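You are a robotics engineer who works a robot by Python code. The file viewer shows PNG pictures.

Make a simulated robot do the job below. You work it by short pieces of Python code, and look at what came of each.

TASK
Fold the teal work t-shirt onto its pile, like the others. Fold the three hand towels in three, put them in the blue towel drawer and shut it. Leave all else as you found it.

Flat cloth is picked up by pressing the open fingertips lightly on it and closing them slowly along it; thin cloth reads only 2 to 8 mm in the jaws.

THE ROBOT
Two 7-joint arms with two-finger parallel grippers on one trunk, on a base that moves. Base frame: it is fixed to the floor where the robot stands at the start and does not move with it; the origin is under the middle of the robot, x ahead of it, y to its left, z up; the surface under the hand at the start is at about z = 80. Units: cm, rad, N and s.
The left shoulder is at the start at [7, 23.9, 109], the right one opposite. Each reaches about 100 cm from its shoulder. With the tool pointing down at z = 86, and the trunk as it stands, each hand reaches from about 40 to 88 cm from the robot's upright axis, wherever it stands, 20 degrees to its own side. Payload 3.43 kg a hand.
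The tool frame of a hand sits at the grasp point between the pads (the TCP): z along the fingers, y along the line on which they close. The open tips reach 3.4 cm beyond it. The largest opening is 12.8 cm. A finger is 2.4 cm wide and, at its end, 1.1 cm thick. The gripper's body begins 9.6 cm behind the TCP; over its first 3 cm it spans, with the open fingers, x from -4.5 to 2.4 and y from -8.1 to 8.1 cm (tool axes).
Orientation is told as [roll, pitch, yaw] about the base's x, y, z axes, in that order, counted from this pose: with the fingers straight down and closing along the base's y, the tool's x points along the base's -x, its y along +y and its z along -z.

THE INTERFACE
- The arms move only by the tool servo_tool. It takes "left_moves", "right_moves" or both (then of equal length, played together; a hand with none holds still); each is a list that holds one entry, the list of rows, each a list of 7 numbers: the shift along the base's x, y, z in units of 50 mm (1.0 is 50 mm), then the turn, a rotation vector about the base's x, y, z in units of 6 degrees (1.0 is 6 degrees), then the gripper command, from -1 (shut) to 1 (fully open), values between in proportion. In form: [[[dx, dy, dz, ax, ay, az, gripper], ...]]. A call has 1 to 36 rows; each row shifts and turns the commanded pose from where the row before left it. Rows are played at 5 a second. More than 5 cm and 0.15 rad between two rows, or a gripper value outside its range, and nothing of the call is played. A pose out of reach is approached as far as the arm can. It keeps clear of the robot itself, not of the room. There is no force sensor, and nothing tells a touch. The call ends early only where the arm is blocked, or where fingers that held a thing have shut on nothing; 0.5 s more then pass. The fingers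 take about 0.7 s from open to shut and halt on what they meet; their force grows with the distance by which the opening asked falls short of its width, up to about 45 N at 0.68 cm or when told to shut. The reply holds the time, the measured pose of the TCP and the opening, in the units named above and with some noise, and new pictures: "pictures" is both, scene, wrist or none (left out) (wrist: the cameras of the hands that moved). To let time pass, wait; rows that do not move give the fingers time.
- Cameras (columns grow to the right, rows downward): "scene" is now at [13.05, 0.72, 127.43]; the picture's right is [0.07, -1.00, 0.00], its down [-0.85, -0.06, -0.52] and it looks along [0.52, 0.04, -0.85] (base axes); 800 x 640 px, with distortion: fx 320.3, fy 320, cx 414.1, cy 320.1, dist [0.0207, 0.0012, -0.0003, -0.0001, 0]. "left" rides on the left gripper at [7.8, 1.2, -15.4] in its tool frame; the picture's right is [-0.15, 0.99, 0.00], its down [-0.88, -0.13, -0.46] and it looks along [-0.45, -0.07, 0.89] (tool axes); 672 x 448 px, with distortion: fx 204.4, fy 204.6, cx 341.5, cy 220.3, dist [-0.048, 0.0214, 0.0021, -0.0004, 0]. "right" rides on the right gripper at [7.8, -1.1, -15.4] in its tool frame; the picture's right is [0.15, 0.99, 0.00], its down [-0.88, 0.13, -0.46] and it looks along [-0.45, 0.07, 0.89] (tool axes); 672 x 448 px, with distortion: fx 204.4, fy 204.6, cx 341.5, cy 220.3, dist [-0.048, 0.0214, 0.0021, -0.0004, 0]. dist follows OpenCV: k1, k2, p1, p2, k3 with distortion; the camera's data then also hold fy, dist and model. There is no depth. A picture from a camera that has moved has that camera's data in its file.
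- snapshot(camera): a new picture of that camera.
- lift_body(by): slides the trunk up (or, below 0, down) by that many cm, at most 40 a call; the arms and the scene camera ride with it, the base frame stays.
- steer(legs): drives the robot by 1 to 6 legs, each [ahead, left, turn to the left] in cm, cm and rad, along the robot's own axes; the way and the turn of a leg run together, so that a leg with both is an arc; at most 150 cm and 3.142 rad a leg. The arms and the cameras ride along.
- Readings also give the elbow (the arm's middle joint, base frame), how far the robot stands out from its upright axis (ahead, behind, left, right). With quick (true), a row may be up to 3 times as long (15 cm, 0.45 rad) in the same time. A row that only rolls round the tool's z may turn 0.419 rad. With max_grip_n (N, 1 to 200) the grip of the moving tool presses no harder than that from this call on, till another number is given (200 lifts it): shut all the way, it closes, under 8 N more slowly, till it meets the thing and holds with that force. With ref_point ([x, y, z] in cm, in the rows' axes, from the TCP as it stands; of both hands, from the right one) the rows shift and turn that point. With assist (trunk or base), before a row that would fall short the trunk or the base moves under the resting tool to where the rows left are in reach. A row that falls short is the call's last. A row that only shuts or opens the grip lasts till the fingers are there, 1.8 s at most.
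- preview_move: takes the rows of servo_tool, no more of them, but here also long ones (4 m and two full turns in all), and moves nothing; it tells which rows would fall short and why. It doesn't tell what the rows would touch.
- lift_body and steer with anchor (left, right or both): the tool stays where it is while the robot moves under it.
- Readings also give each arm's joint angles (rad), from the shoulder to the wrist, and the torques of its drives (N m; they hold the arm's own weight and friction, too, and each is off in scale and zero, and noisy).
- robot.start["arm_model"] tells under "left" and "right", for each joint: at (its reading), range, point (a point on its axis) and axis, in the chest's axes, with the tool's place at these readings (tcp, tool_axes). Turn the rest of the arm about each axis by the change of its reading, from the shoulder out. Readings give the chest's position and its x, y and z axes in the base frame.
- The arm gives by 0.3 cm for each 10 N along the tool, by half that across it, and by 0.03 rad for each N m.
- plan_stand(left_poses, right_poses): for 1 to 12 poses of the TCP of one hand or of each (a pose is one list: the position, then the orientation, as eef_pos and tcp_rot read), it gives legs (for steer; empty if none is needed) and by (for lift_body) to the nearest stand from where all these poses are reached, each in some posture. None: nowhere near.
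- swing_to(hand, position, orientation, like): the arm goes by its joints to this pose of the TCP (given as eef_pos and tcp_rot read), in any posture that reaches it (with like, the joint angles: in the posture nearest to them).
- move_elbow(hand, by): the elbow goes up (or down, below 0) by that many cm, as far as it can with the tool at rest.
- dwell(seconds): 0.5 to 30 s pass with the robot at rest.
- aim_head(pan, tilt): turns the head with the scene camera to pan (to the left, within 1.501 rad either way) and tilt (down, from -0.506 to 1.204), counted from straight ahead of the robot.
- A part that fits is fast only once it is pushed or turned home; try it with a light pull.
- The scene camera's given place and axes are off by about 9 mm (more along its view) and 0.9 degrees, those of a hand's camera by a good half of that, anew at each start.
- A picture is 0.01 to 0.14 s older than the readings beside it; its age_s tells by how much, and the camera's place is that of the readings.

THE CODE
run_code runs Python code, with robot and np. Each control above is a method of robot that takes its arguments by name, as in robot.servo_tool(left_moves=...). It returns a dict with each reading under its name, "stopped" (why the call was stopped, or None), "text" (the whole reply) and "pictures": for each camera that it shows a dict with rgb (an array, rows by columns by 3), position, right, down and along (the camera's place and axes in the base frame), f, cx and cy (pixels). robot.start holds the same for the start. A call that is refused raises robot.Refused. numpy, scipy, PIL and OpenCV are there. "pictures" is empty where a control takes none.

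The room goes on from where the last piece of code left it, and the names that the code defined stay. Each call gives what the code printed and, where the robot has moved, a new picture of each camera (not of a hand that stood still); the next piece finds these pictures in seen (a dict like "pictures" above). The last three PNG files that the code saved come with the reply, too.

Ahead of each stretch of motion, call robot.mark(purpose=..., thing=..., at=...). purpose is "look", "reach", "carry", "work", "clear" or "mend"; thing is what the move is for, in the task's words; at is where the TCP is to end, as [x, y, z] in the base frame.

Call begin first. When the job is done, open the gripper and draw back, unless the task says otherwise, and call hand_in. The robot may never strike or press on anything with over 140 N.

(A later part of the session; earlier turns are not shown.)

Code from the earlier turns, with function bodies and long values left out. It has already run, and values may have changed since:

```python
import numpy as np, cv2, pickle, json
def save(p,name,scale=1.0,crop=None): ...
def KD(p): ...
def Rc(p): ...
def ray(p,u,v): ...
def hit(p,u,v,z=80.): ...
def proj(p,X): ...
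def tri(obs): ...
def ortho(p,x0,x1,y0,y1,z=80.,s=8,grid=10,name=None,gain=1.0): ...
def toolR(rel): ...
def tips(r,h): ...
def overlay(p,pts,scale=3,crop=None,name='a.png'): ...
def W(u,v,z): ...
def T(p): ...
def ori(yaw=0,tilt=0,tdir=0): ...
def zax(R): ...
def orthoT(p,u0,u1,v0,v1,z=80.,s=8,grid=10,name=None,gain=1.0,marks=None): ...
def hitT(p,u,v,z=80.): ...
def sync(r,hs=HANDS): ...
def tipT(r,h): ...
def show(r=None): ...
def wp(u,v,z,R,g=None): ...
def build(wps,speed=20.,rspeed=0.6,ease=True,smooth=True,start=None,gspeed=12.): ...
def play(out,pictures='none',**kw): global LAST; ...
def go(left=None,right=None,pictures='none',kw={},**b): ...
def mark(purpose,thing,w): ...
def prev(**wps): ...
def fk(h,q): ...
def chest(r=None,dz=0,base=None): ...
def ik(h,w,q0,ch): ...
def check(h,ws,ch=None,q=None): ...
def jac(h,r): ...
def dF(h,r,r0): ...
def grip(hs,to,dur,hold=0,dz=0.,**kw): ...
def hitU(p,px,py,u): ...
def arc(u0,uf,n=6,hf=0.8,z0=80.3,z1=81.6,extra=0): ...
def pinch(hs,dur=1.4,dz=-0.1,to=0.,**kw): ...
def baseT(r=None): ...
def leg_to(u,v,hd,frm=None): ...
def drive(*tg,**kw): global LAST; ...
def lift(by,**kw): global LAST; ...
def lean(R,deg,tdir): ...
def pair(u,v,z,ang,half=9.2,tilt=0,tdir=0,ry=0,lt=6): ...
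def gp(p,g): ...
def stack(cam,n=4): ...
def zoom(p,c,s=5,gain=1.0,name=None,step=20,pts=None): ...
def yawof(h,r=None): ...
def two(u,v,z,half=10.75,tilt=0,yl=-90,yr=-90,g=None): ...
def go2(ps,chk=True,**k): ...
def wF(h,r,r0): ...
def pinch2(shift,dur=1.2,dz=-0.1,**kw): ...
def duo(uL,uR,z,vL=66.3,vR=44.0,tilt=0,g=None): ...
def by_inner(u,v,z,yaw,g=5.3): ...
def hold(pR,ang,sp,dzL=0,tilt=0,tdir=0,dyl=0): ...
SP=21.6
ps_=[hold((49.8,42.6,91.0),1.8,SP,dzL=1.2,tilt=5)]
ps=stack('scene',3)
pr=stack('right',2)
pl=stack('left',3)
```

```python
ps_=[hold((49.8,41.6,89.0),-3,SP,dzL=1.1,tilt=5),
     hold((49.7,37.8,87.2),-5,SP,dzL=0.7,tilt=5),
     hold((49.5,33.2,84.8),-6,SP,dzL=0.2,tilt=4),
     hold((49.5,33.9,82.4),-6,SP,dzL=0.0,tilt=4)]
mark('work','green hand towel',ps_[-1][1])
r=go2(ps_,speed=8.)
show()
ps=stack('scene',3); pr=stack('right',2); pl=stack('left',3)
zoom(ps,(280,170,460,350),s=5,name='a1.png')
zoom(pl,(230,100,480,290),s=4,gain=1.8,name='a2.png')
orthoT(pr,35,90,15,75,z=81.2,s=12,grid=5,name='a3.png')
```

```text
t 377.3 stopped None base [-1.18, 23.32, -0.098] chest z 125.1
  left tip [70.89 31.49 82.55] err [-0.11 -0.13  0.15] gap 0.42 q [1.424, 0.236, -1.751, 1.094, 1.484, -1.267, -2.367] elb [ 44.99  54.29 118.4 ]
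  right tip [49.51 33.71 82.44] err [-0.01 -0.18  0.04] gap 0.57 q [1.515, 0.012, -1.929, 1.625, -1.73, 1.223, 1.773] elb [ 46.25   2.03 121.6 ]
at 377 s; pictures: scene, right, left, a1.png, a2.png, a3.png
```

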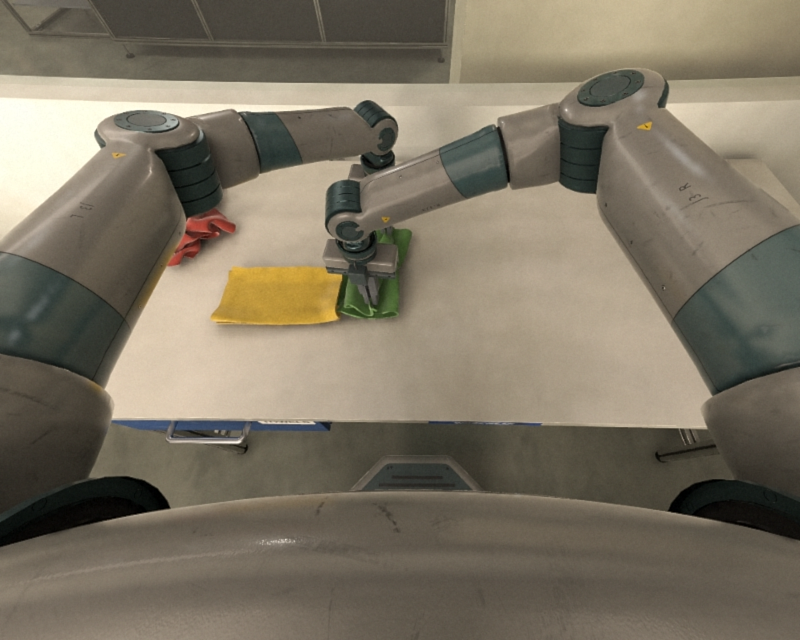

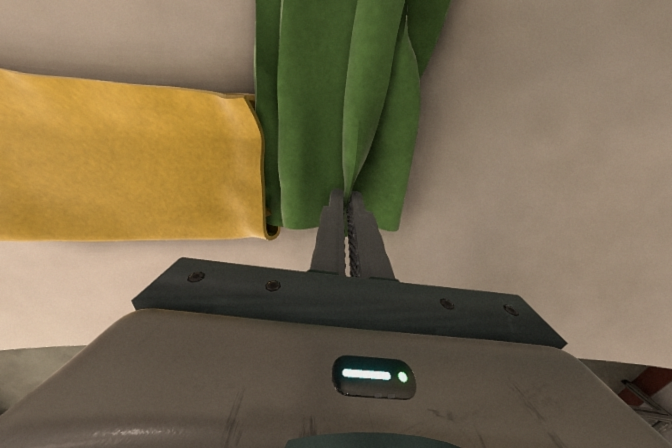

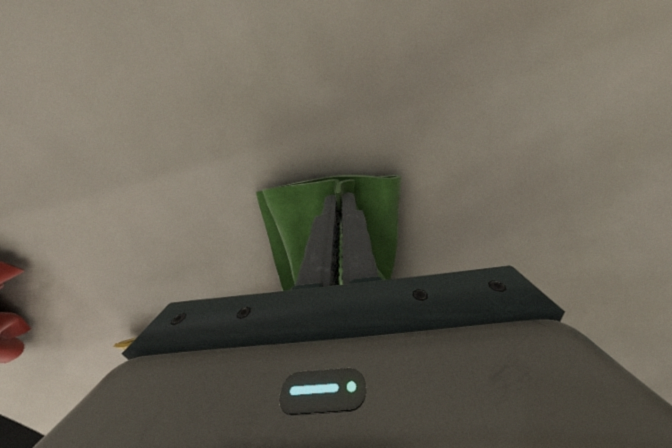

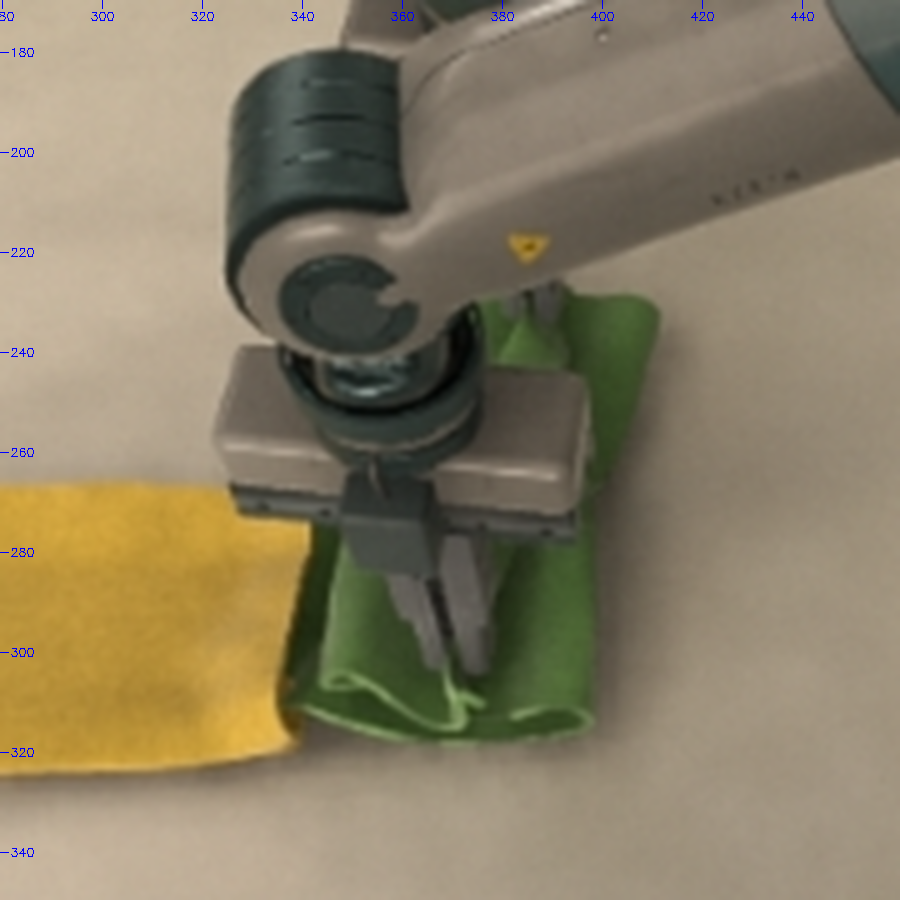

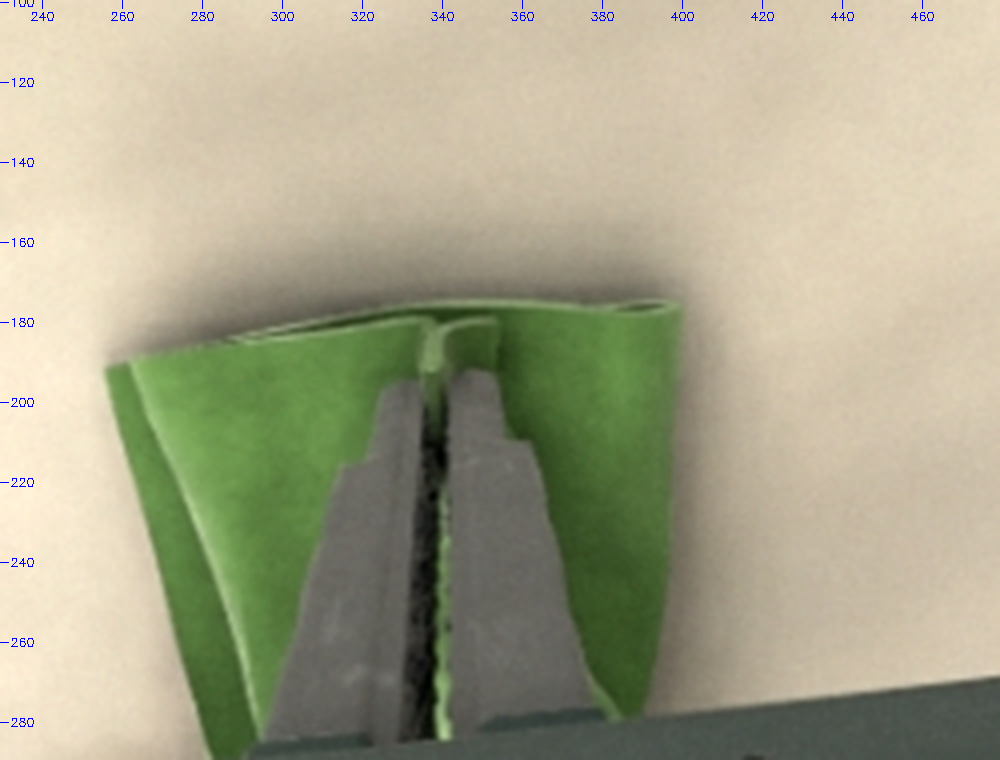

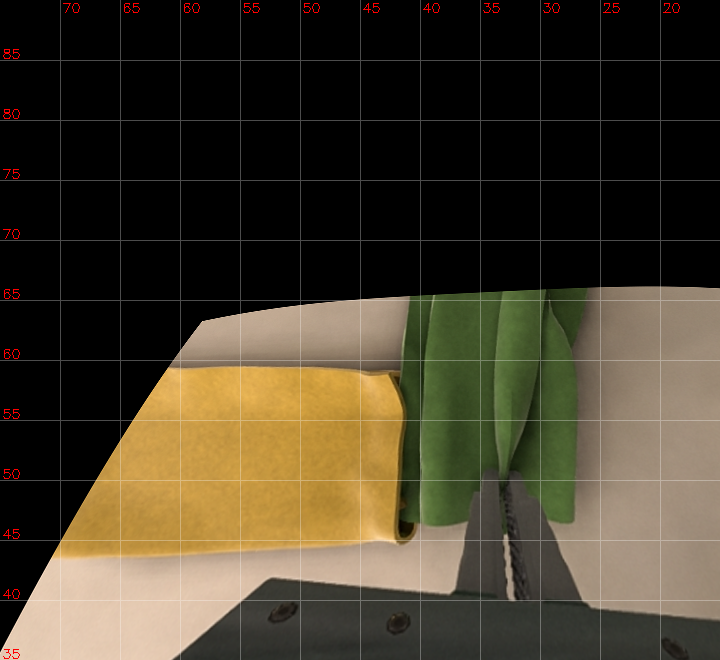

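```python
prz=stack('right',5)
zoom(prz,(215,80,315,260),s=6,gain=1.5,name='a3.png',step=10)
def setg(p,g): return tuple((w[0],w[1],g) for w in p)
ps_=[setg(hold((49.4,32.9,82.5),-6,SP,tilt=4),3.6),
     setg(hold((49.4,32.7,86.0),-6,SP,tilt=4),4.6),
     setg(hold((49.4,34.0,98.0),-3,SP+1,tilt=4),5.2)]
mark('clear','green hand towel',ps_[-1][1])
r=go2(ps_,speed=[6.,10.,18.],gspeed=5.)
show()
ps=stack('scene',3); pr=stack('right',3); pl=stack('left',3)
zoom(ps,(280,190,460,350),s=5,name='a1.png')
orthoT(pr,35,90,15,75,z=81.0,s=12,grid=5,name='a2.png')
zoom(prz,(215,80,315,260),s=6,gain=1.5,name='a3.png',step=10)
```

```text
t 379.9 stopped None base [-1.18, 23.32, -0.098] chest z 125.02
  left tip [71.95 32.74 97.96] err [-0.02 -0.06 -0.04] gap 5.06 q [1.616, 0.283, -1.656, 1.154, 1.588, -1.471, -2.334] elb [ 45.08  56.21 126.7 ]
  right tip [49.47 33.84 97.94] err [ 0.05 -0.14 -0.06] gap 4.97 q [1.738, 0.045, -1.765, 1.707, -1.504, 1.375, 1.707] elb [ 45.99   0.69 131.6 ]
at 380 s; pictures: scene, right, left, a1.png, a2.png, a3.png
```

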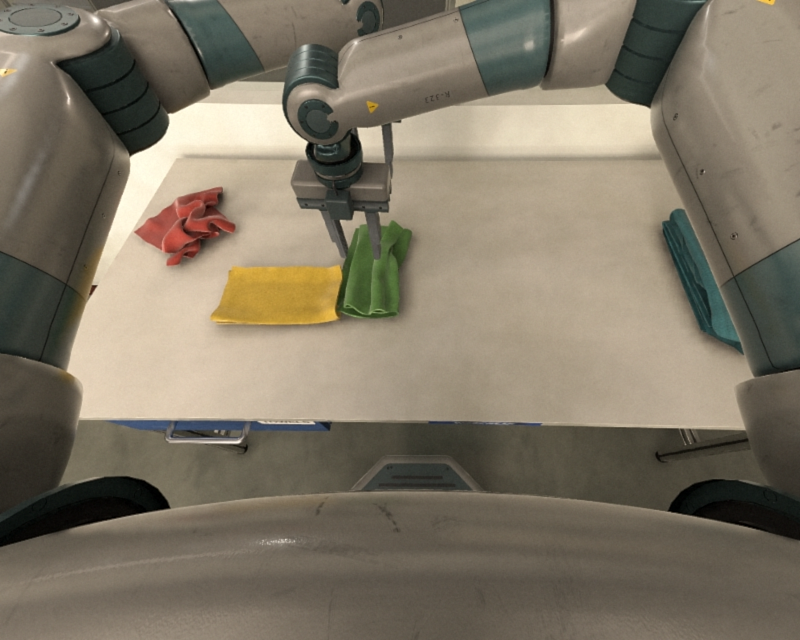

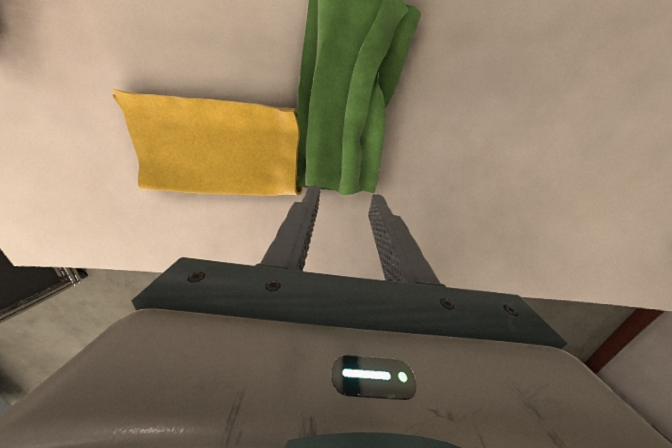

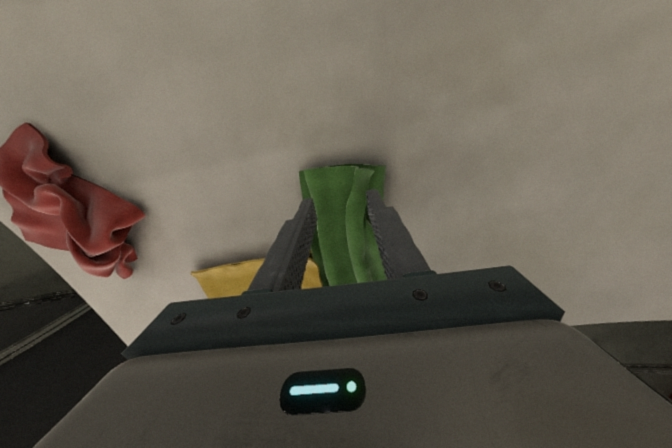

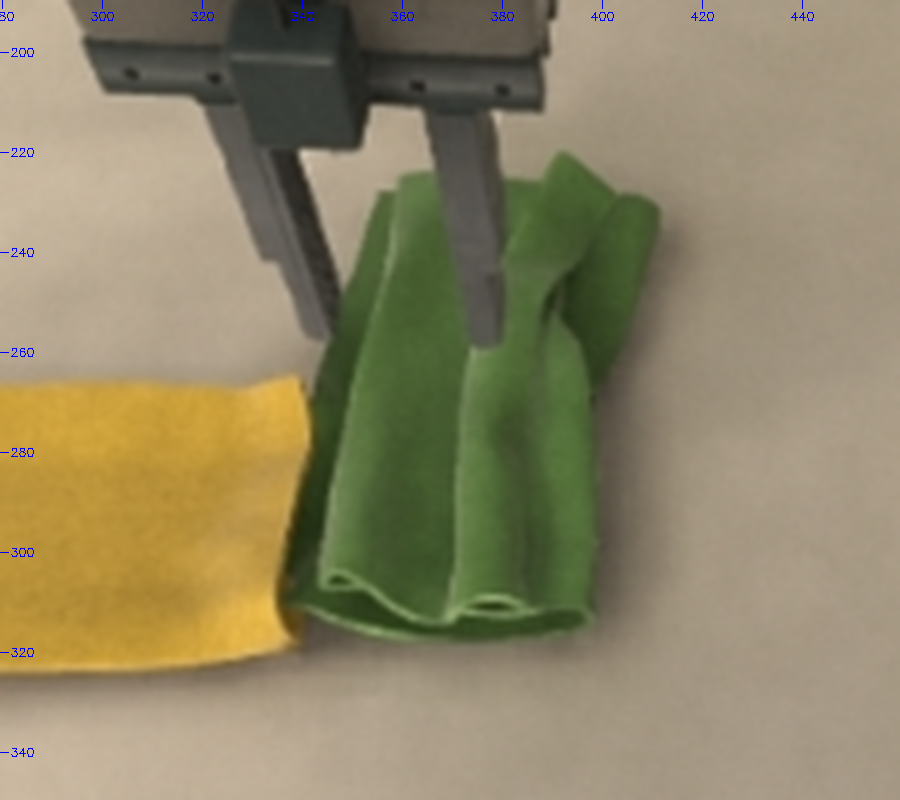

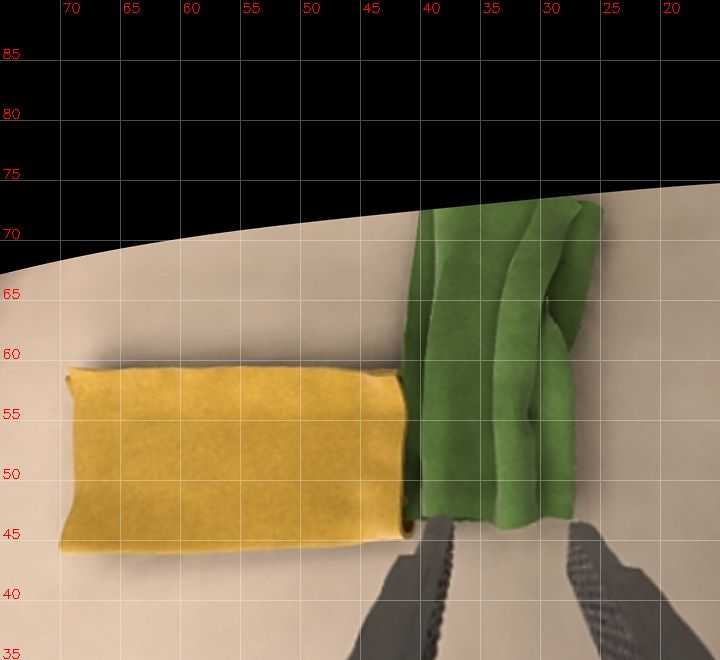

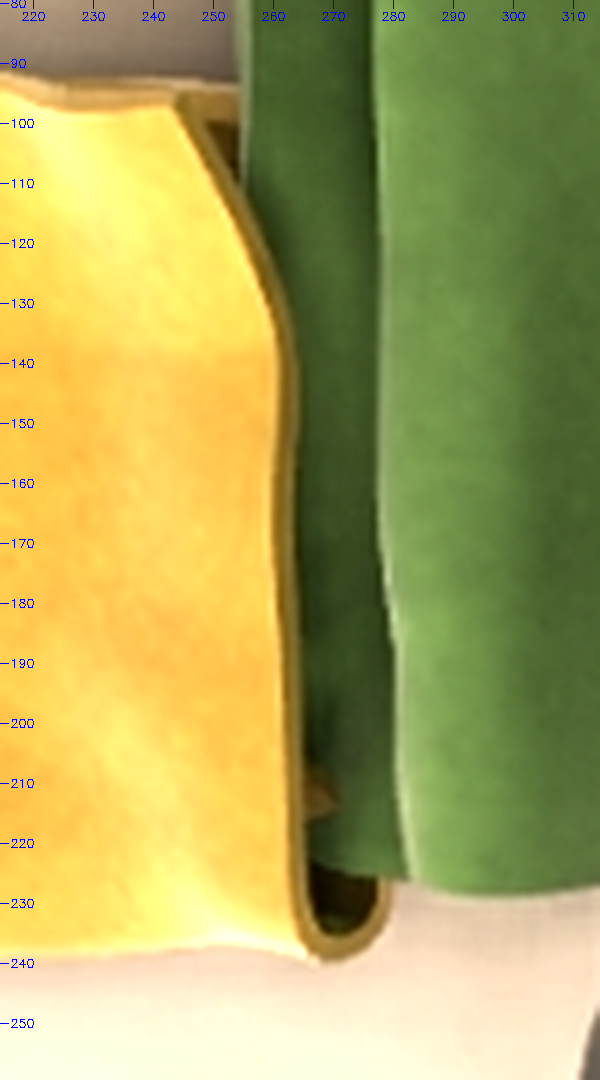

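```python
ps=stack('scene',6); pr=stack('right',6); pl=stack('left',6)
zoom(ps,(325,285,410,330),s=12,gain=1.3,name='a1.png',step=10)
zoom(pl,(290,150,400,290),s=7,gain=2.0,name='a2.png',step=10)
zoom(pr,(280,0,430,210),s=5,gain=1.4,name='a3.png',step=10)
for nm,(x,y) in dict(fold2=(344,306),fold2top=(348,304),trough=(367,314),ridge0=(371,312),ridgetop=(378,308.5),tail=(386,312),looptop=(393,311),fold1=(398,313),bottom=(375,318)).items():
    print(nm,hitU(ps,x,y,46.0))
```

```text
fold2 [46.   38.63 84.52]
fold2top [46.   37.62 85.34]
trough [46.   34.09 81.19]
ridge0 [46.   33.09 82.08]
ridgetop [46.   31.39 83.59]
tail [46.   29.75 82.12]
looptop [46.   28.17 82.57]
fold1 [46.   27.1  81.72]
bottom [46.   32.48 79.41]
at 380 s; pictures: a1.png, a2.png, a3.png
```

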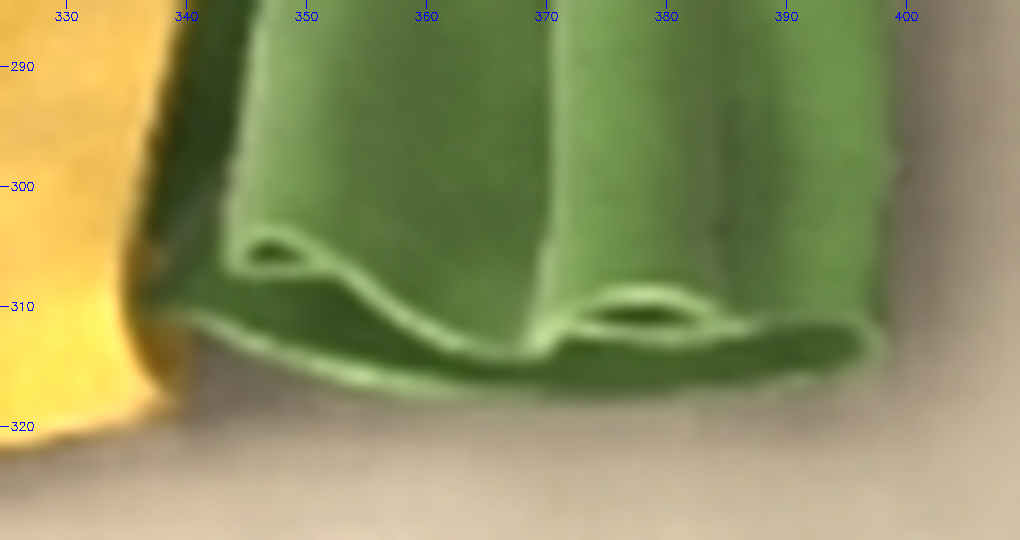

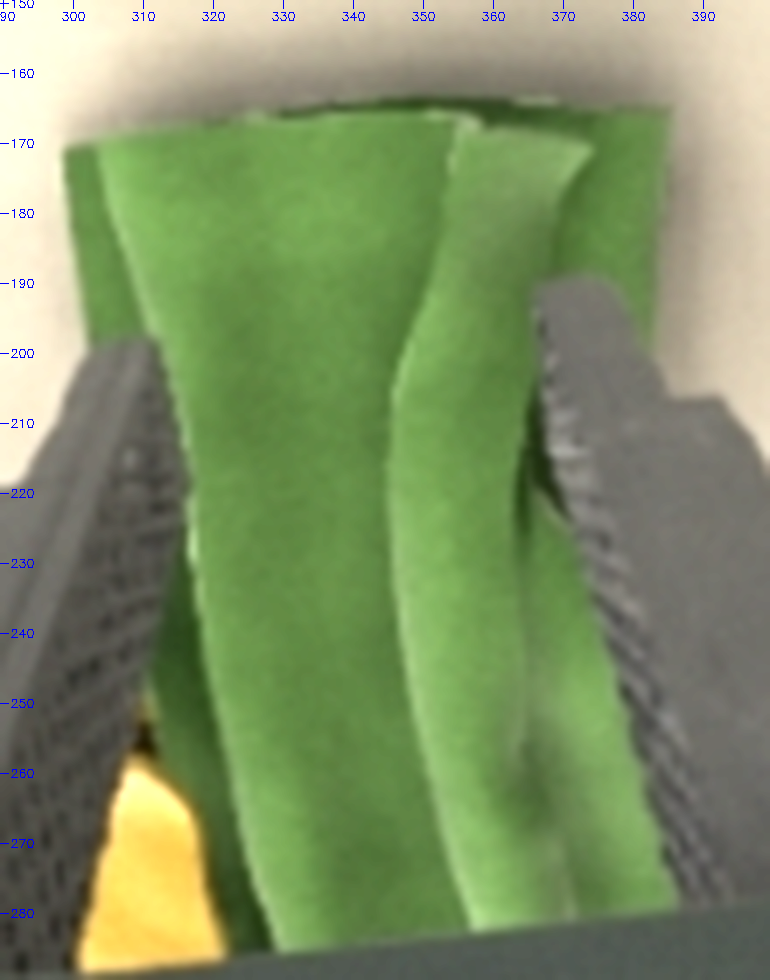

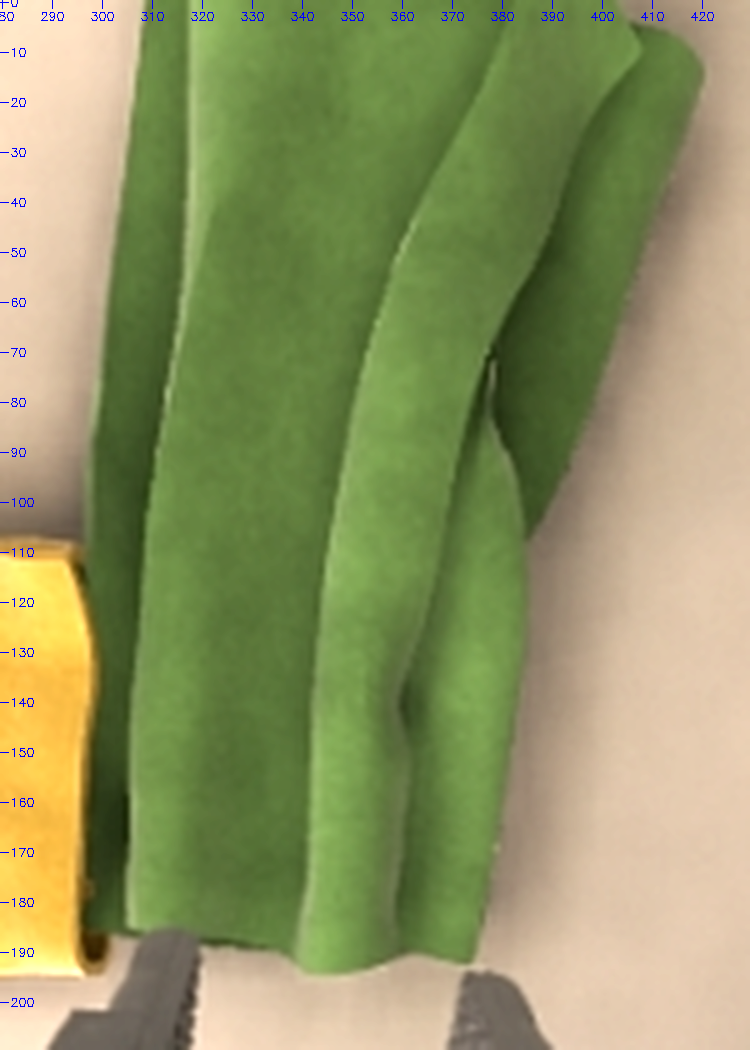

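```python
def tt(n,obs):
    X,e=tri(obs); print(n,T(X),e)
tt('ridge near',[(ps,378,308.5),(pr,349,194)])
tt('fold2 near',[(ps,343.5,306.5),(pr,305,185)])
tt('fold1 near',[(ps,398,313),(pr,374,192)])
tt('trough near',[(ps,367,314),(pr,334,189)])
tt('tail near',[(ps,386,312),(pr,360,190.5)])
tt('spike',[(ps,337.5,306),(pr,297.5,177)])
tt('B right near',[(ps,334.5,310),(pr,295,192)])
tt('ridge far',[(ps,392,220),(pl,356,167)])
tt('tail far',[(ps,402,227.5),(pl,374,171),(pr,408,7)])
tt('fold1 far',[(ps,411.5,231.5),(pl,385.5,165),(pr,420.5,14)])
tt('H far',[(ps,355.5,228),(pl,298.5,171)])
tt('fold2 far',[(ps,359.5,225),(pl,303.5,170)])
tt('B right far',[(ps,339.5,265),(pr,292,110)])
```

```text
ridge near [46.56 31.73 82.6 ] [0.22, 0.22]
fold2 near [47.35 39.52 82.14] [0.17, 0.17]
fold1 near [46.73 27.19 80.49] [0.02, 0.02]
trough near [46.57 34.45 80.17] [0.18, 0.18]
tail near [46.83 29.88 80.75] [0.01, 0.01]
spike [48.32 41.18 80.78] [0.08, 0.08]
B right near [46.09 41.2  82.68] [0.11, 0.11]
ridge far [72.99 29.86 83.53] [0.42, 0.42]
tail far [71.78 27.08 82.62] [0.39, 0.4, 0.5]
fold1 far [72.09 24.73 80.83] [0.43, 0.44, 0.48]
H far [73.79 40.01 80.01] [0.45, 0.45]
fold2 far [73.9  38.82 80.99] [0.49, 0.49]
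B right far [58.85 41.73 82.57] [0.18, 0.18]
at 380 s; pictures: none, as the robot has not moved
```

```python
LK=np.array([48.3,41.2,80.8])
def scoop_wp(pu,pv,ang,g,zi,zo,extra=0.,gcmd=None):
    """inner fingertip centre at (pu,pv,zi); ang = direction (deg) from the outer to the inner finger; outer tip at height zo"""
    s=g+1.1; th=np.degrees(np.arcsin((zi-zo)/s)); a=np.radians(ang); d=np.array([np.cos(a),np.sin(a)])
    c=np.array([pu,pv])-d*s/2*np.cos(np.radians(th))
    return wp(c[0],c[1],(zi+zo)/2,lean(lean(ori(ang-270),th,ang),extra,0),g if gcmd is None else gcmd)
def pair(pR,ang,sp,pitch,tilt):
    """right tip at pR, left one sp away in direction ang, pitched up; fingers tilted toward ang+90"""
    a=np.radians(ang); f=np.radians(pitch)
    R=lean(lean(ori(ang-180),tilt,ang+90),pitch,ang)
    return wp(pR[0]+sp*np.cos(a)*np.cos(f),pR[1]+sp*np.sin(a)*np.cos(f),pR[2]+sp*np.sin(f),R), wp(*pR,R)
sc=(scoop_wp(69.9,30.4,85,5.2,80.95,80.3),scoop_wp(49.9,32.5,85,5.2,80.95,80.3))
keys=[sc,pair((49.6,36,89),-6,20.1,8,14),pair((46,38.5,90.5),-2,20.1,28,14),pair((48,37.5,90.5),45,20.1,30,14),pair((49,39,90.5),90,20.1,25,14),pair((48.5,43.3,90.5),90,20.1,0,18),pair((56,43.3,82.8),90,20.1,0,14)]
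for b in [(-3.65,23,0.5,112),(-3.65,30,0.5,112),(-3.65,30,0.5,118)]:
    print(b)
    ch=chest(base=b)
    check('left',[k[0] for k in keys],ch); check('right',[k[1] for k in keys],ch)
```

```text
(-3.65, 23, 0.5, 112)
left [69.63 27.28 80.62] err 0.0 [ 1.56  0.1  -1.71  0.99  1.57 -1.52 -2.34] elbow [ 46.  48. 111.]
left [69.4  33.92 91.8 ] err 0.0 [ 1.75  0.25 -1.73  1.28  1.51 -1.62 -2.22] elbow [ 44.  55. 119.]
left [63.74 37.88 99.94] err 0.0 [ 1.87  0.47 -1.68  1.84  1.31 -1.65 -1.79] elbow [ 40.  64. 124.]
left [ 60.31  49.81 100.55] err 0.0 [ 1.9   0.52 -1.75  1.72  1.45 -1.94 -1.19] elbow [ 39.  66. 124.]
left [49.   57.22 98.99] err 0.0 [ 1.94  0.72 -1.83  1.77  1.83 -2.01 -0.52] elbow [ 35.  73. 124.]
left [48.5 63.4 90.5] err 0.0 [ 1.78  0.99 -1.78  1.66  1.88 -1.78 -0.91] elbow [ 28.  81. 117.]
left [56.  63.4 82.8] err 0.0 [ 1.65  0.87 -1.8   1.44  1.78 -1.62 -1.03] elbow [ 32.  78. 114.]
right [49.63 29.38 80.62] err 0.0 [ 1.64  0.21 -1.79  1.76 -1.55  1.26  1.65] elbow [ 46.  -6. 114.]
right [49.6 36.  89. ] err 0.0 [ 1.74  0.15 -1.69  1.83 -1.62  1.23  1.8 ] elbow [ 45.  -4. 119.]
right [46.  38.5 90.5] err 0.0 [ 1.8   0.02 -1.73  2.07 -1.99  1.36  2.13] elbow [ 45.   2. 121.]
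right [48.  37.5 90.5] err 0.0 [ 1.7   0.29 -1.69  2.01 -1.79  0.94  0.98] elbow [ 45. -10. 117.]
right [49.  39.  90.5] err 0.0 [ 1.62  0.16 -1.59  1.53 -1.17  1.2  -0.31] elbow [ 46.  -4. 114.]
right [48.5 43.3 90.5] err 0.0 [ 1.7  -0.23 -1.68  1.04 -1.08  1.61 -0.31] elbow [ 44.  12. 117.]
right [56.  43.3 82.8] err 0.0 [ 1.59 -0.33 -1.77  0.7  -1.19  1.58 -0.56] elbow [ 42.  16. 112.]
(-3.65, 30, 0.5, 112)
left [69.63 27.28 80.62] err 0.0 [ 1.55 -0.07 -1.7   0.81  1.58 -1.53 -2.36] elbow [ 45.  48. 111.]
left [69.4  33.92 91.8 ] err 0.0 [ 1.74  0.1  -1.72  1.15  1.53 -1.63 -2.2 ] elbow [ 45.  55. 119.]
left [63.74 37.88 99.94] err 0.0 [ 1.87  0.32 -1.68  1.75  1.33 -1.66 -1.72] elbow [ 42.  64. 124.]
left [ 60.31  49.81 100.55] err 0.0 [ 1.9   0.37 -1.75  1.65  1.51 -1.94 -1.11] elbow [ 42.  67. 125.]
left [49.   57.22 98.99] err 0.0 [ 1.94  0.58 -1.82  1.75  1.91 -1.97 -0.4 ] elbow [ 38.  75. 125.]
left [48.5 63.4 90.5] err 0.0 [ 1.77  0.89 -1.77  1.73  1.92 -1.73 -0.75] elbow [ 31.  85. 118.]
left [56.  63.4 82.8] err 0.0 [ 1.65  0.79 -1.8   1.5   1.8  -1.6  -0.89] elbow [ 35.  82. 114.]
right [49.63 29.38 80.62] err 0.0 [ 1.65  0.37 -1.8   1.88 -1.56  1.25  1.6 ] elbow [ 44.  -6. 115.]
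right [49.6 36.  89. ] err 0.0 [ 1.75  0.31 -1.7   1.96 -1.63  1.22  1.77] elbow [ 44.  -4. 119.]
right [46.  38.5 90.5] err 0.0 [ 1.78  0.19 -1.73  2.23 -2.03  1.38  2.11] elbow [ 45.   1. 121.]
right [48.  37.5 90.5] err 0.0 [ 1.68  0.47 -1.67  2.12 -1.77  0.96  0.89] elbow [ 43. -10. 116.]
right [49.  39.  90.5] err 0.0 [ 1.53  0.32 -1.45  1.66 -1.26  1.32 -0.3 ] elbow [ 45.  -4. 111.]
right [48.5 43.3 90.5] err 0.0 [ 1.65 -0.04 -1.58  1.28 -1.18  1.66 -0.23] elbow [ 46.  11. 116.]
right [56.  43.3 82.8] err 0.0 [ 1.56 -0.11 -1.67  1.01 -1.3   1.6  -0.45] elbow [ 45.  14. 112.]
(-3.65, 30, 0.5, 118)
left [69.63 27.28 80.62] err 0.0 [ 1.47 -0.09 -1.73  0.75  1.54 -1.46 -2.38] elbow [ 45.  47. 113.]
left [69.4  33.92 91.8 ] err 0.0 [ 1.66  0.1  -1.76  1.17  1.47 -1.56 -2.17] elbow [ 45.  55. 122.]
left [63.74 37.88 99.94] err 0.0 [ 1.78  0.32 -1.72  1.79  1.24 -1.62 -1.66] elbow [ 43.  64. 127.]
left [ 60.31  49.81 100.55] err 0.0 [ 1.8   0.38 -1.77  1.69  1.43 -1.9  -1.06] elbow [ 43.  67. 127.]
left [49.   57.22 98.99] err 0.0 [ 1.81  0.59 -1.8   1.78  1.81 -1.94 -0.36] elbow [ 39.  75. 126.]
left [48.5 63.4 90.5] err 0.0 [ 1.64  0.9  -1.74  1.73  1.83 -1.67 -0.75] elbow [ 32.  86. 120.]
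left [56.  63.4 82.8] err 0.0 [ 1.53  0.78 -1.76  1.48  1.72 -1.54 -0.9 ] elbow [ 35.  82. 116.]
right [49.63 29.38 80.62] err 0.0 [ 1.57  0.35 -1.87  1.85 -1.66  1.19  1.61] elbow [ 45.  -5. 117.]
right [49.6 36.  89. ] err 0.0 [ 1.66  0.3  -1.77  1.96 -1.75  1.17  1.8 ] elbow [ 45.  -3. 121.]
right [46.  38.5 90.5] err 0.0 [ 1.66  0.18 -1.8   2.23 -2.18  1.39  2.14] elbow [ 46.   2. 121.]
right [48.  37.5 90.5] err 0.0 [ 1.71  0.43 -1.89  2.11 -1.91  0.78  0.98] elbow [ 43.  -9. 123.]
right [49.  39.  90.5] err 0.0 [ 1.65  0.31 -1.79  1.65 -1.12  1.03 -0.43] elbow [ 45.  -4. 121.]
right [48.5 43.3 90.5] err 0.0 [ 1.72 -0.07 -1.87  1.28 -1.02  1.41 -0.33] elbow [ 45.  12. 124.]
right [56.  43.3 82.8] err 0.0 [ 1.59 -0.15 -1.95  0.98 -1.11  1.39 -0.53] elbow [ 45.  16. 118.]
at 380 s; pictures: none, as the robot has not moved
```

```python
PL=(69.9,30.4); PR=(49.9,32.5)
sc=(scoop_wp(*PL,85,5.8,80.9,80.28),scoop_wp(*PR,85,5.8,80.9,80.28))
mark('reach','green hand towel',sc[1])
lift(-11.5)
pre=(scoop_wp(PL[0],PL[1]+1.1,85,6.6,84.3,83.6),scoop_wp(PR[0],PR[1]+1.1,85,6.6,84.3,83.6))
r=go2([pre,sc],speed=[8.,5.],gspeed=5.)
show()
ps=stack('scene',3); pr=stack('right',4); pl=stack('left',4)
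zoom(pl,(230,130,470,300),s=4,gain=2.0,name='a2.png')
zoom(pr,(230,60,470,300),s=4,gain=1.4,name='a3.png')
c=proj(ps,[W(50,33,82)])[0].astype(int); zoom(ps,(c[0]-70,c[1]-70,c[0]+70,c[1]+40),s=7,gain=1.3,name='a1.png')
```

```text
chest z 113.63 None
t 384.2 stopped None base [-1.18, 23.32, -0.098] chest z 113.32
  left tip [69.57 27.   80.91] err [-0.02 -0.02  0.31] gap 5.76 q [1.569, 0.105, -1.74, 1.033, 1.587, -1.499, -2.3] elb [ 46.09  48.67 112.7 ]
  right tip [49.6  29.03 80.74] err [-0.02 -0.08  0.14] gap 5.85 q [1.628, 0.216, -1.792, 1.801, -1.583, 1.253, 1.676] elb [ 46.07  -6.64 115.1 ]
at 384 s; pictures: scene, right, left, a2.png, a3.png, a1.png
```

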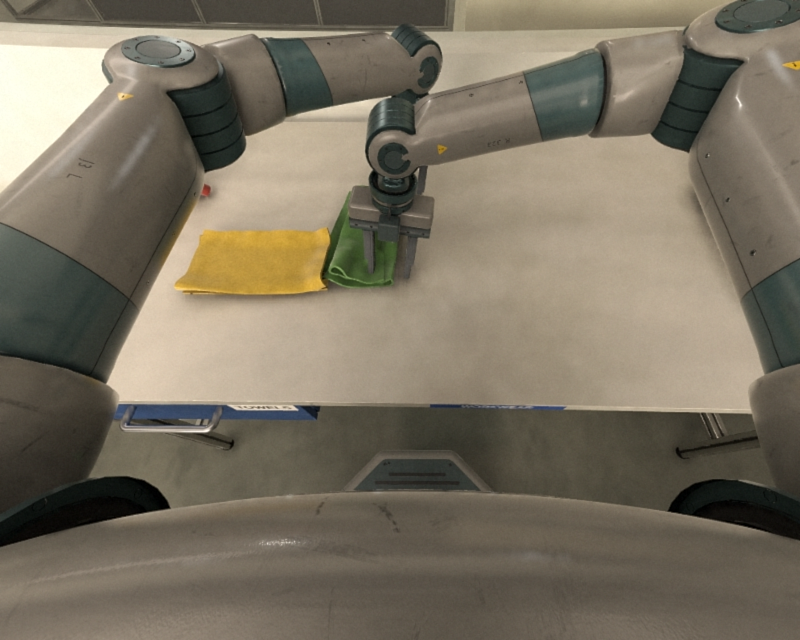

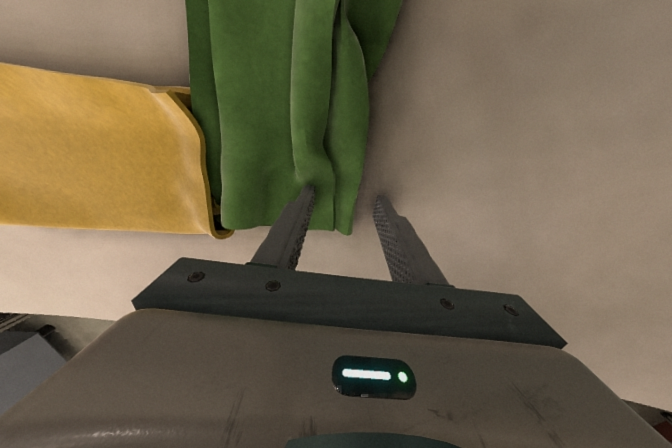

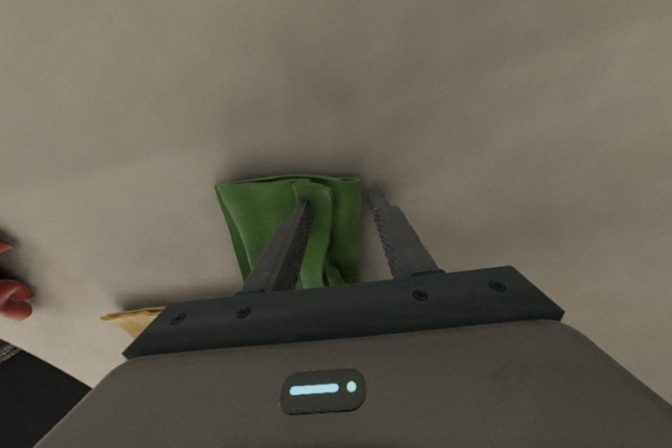

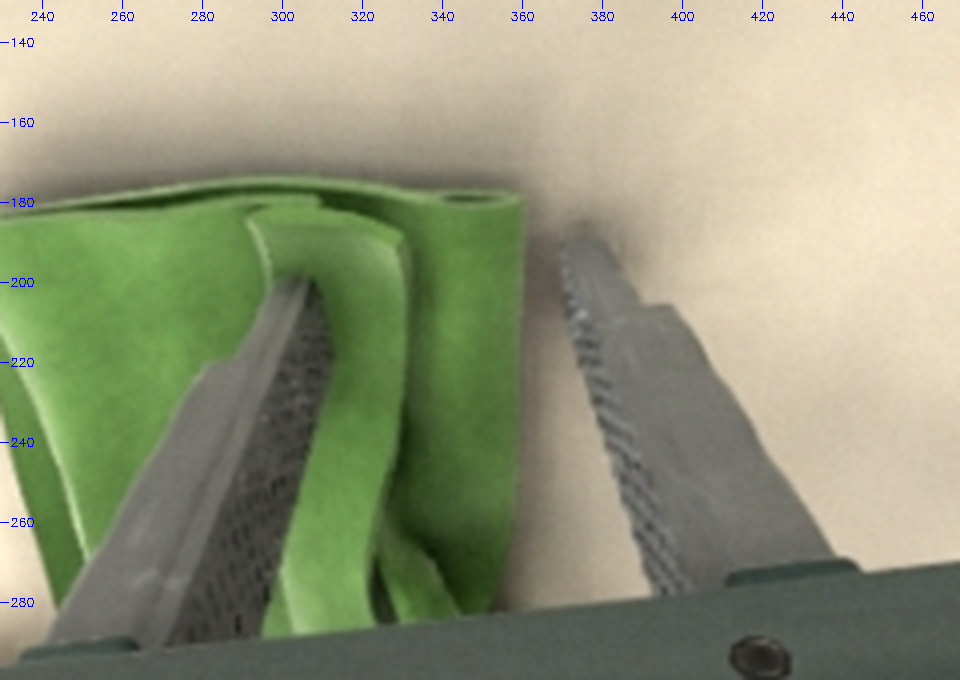

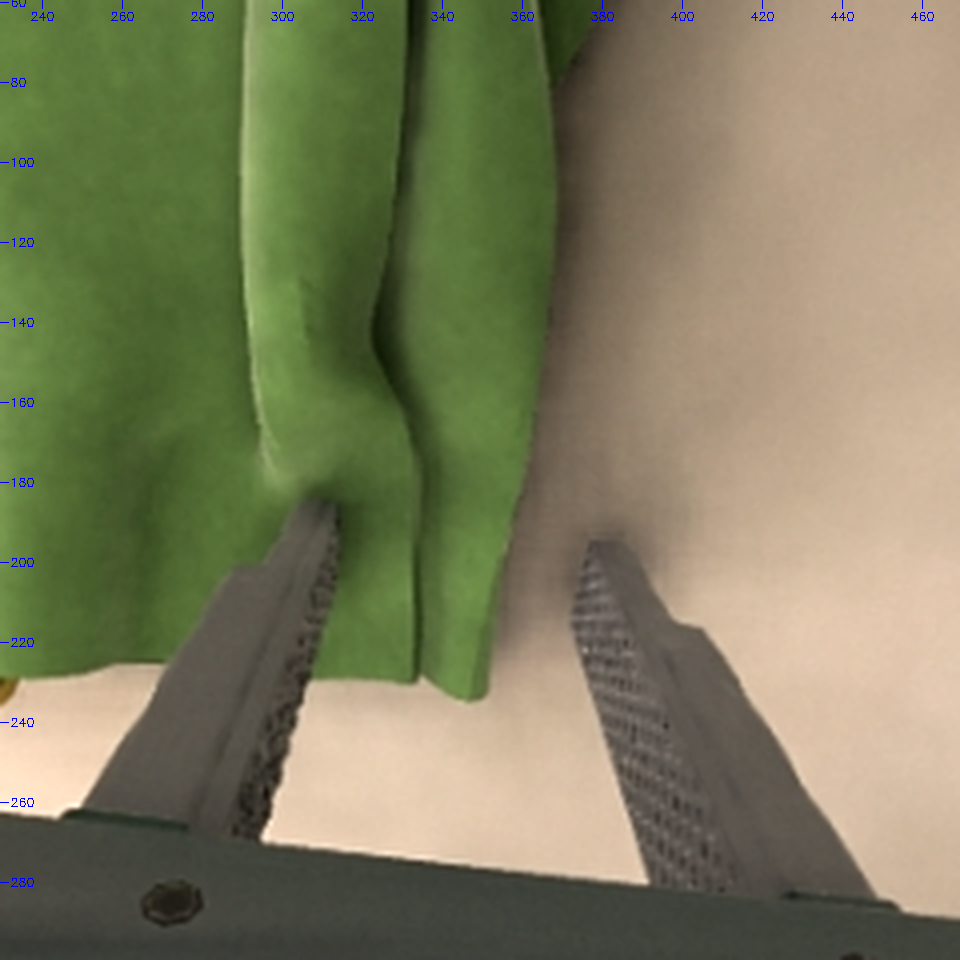

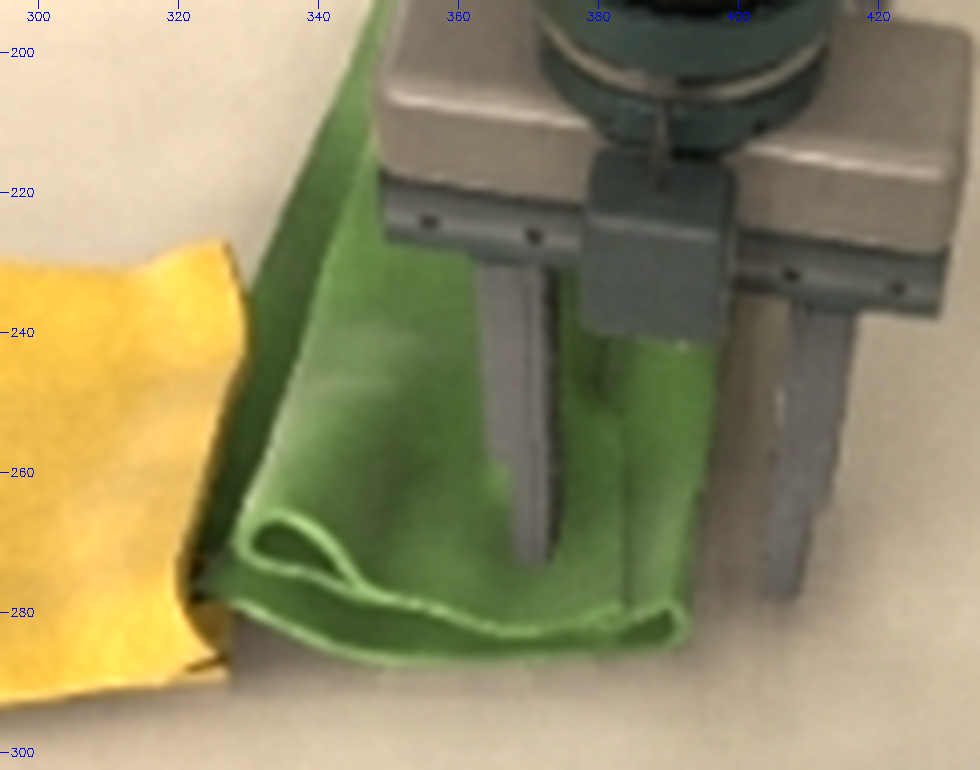

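```python
def scoop_close(spec,gs=(5.0,4.0,3.0,2.2,1.6),gspeed=3.5):
    """spec: {hand:(pu,pv,ang,zi,zo)}"""
    w={}
    for h,(pu,pv,ang,zi,zo) in spec.items():
        ws=[scoop_wp(pu,pv,ang,g,zi,zo) for g in gs]
        ws.append((ws[-1][0],ws[-1][1],0.)); w[h]=ws
    r=go(gspeed=gspeed,speed=8.,ease=False,**w); r=grip(list(spec),0.,0.2,hold=1); return r
mark('reach','green hand towel',scoop_wp(*PR,85,1.6,80.9,80.15))
r=scoop_close({'left':(*PL,85,81.05,80.12),'right':(*PR,85,80.9,80.17)})
show()
ps=stack('scene',3); pr=stack('right',4); pl=stack('left',4)
zoom(pl,(230,130,470,300),s=4,gain=2.0,name='a2.png')
zoom(pr,(200,40,440,280),s=4,gain=1.4,name='a3.png')
c=proj(ps,[W(50,33,82)])[0].astype(int); zoom(ps,(c[0]-70,c[1]-70,c[0]+70,c[1]+40),s=7,gain=1.3,name='a1.png')
```

```text
t 386.9 stopped None base [-1.18, 23.32, -0.098] chest z 113.54
  left tip [69.78 28.82 81.  ] err [-0.06 -0.31  0.41] gap 1.01 q [1.581, -0.005, -1.841, 0.944, 1.503, -1.618, -2.283] elb [ 45.98  44.04 113.2 ]
  right tip [49.84 31.08 81.11] err [ 0.02 -0.17  0.56] gap 0.81 q [1.578, 0.286, -1.756, 1.85, -1.651, 1.108, 1.672] elb [ 45.57  -9.51 113.3 ]
at 387 s; pictures: scene, right, left, a2.png, a3.png, a1.png
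```

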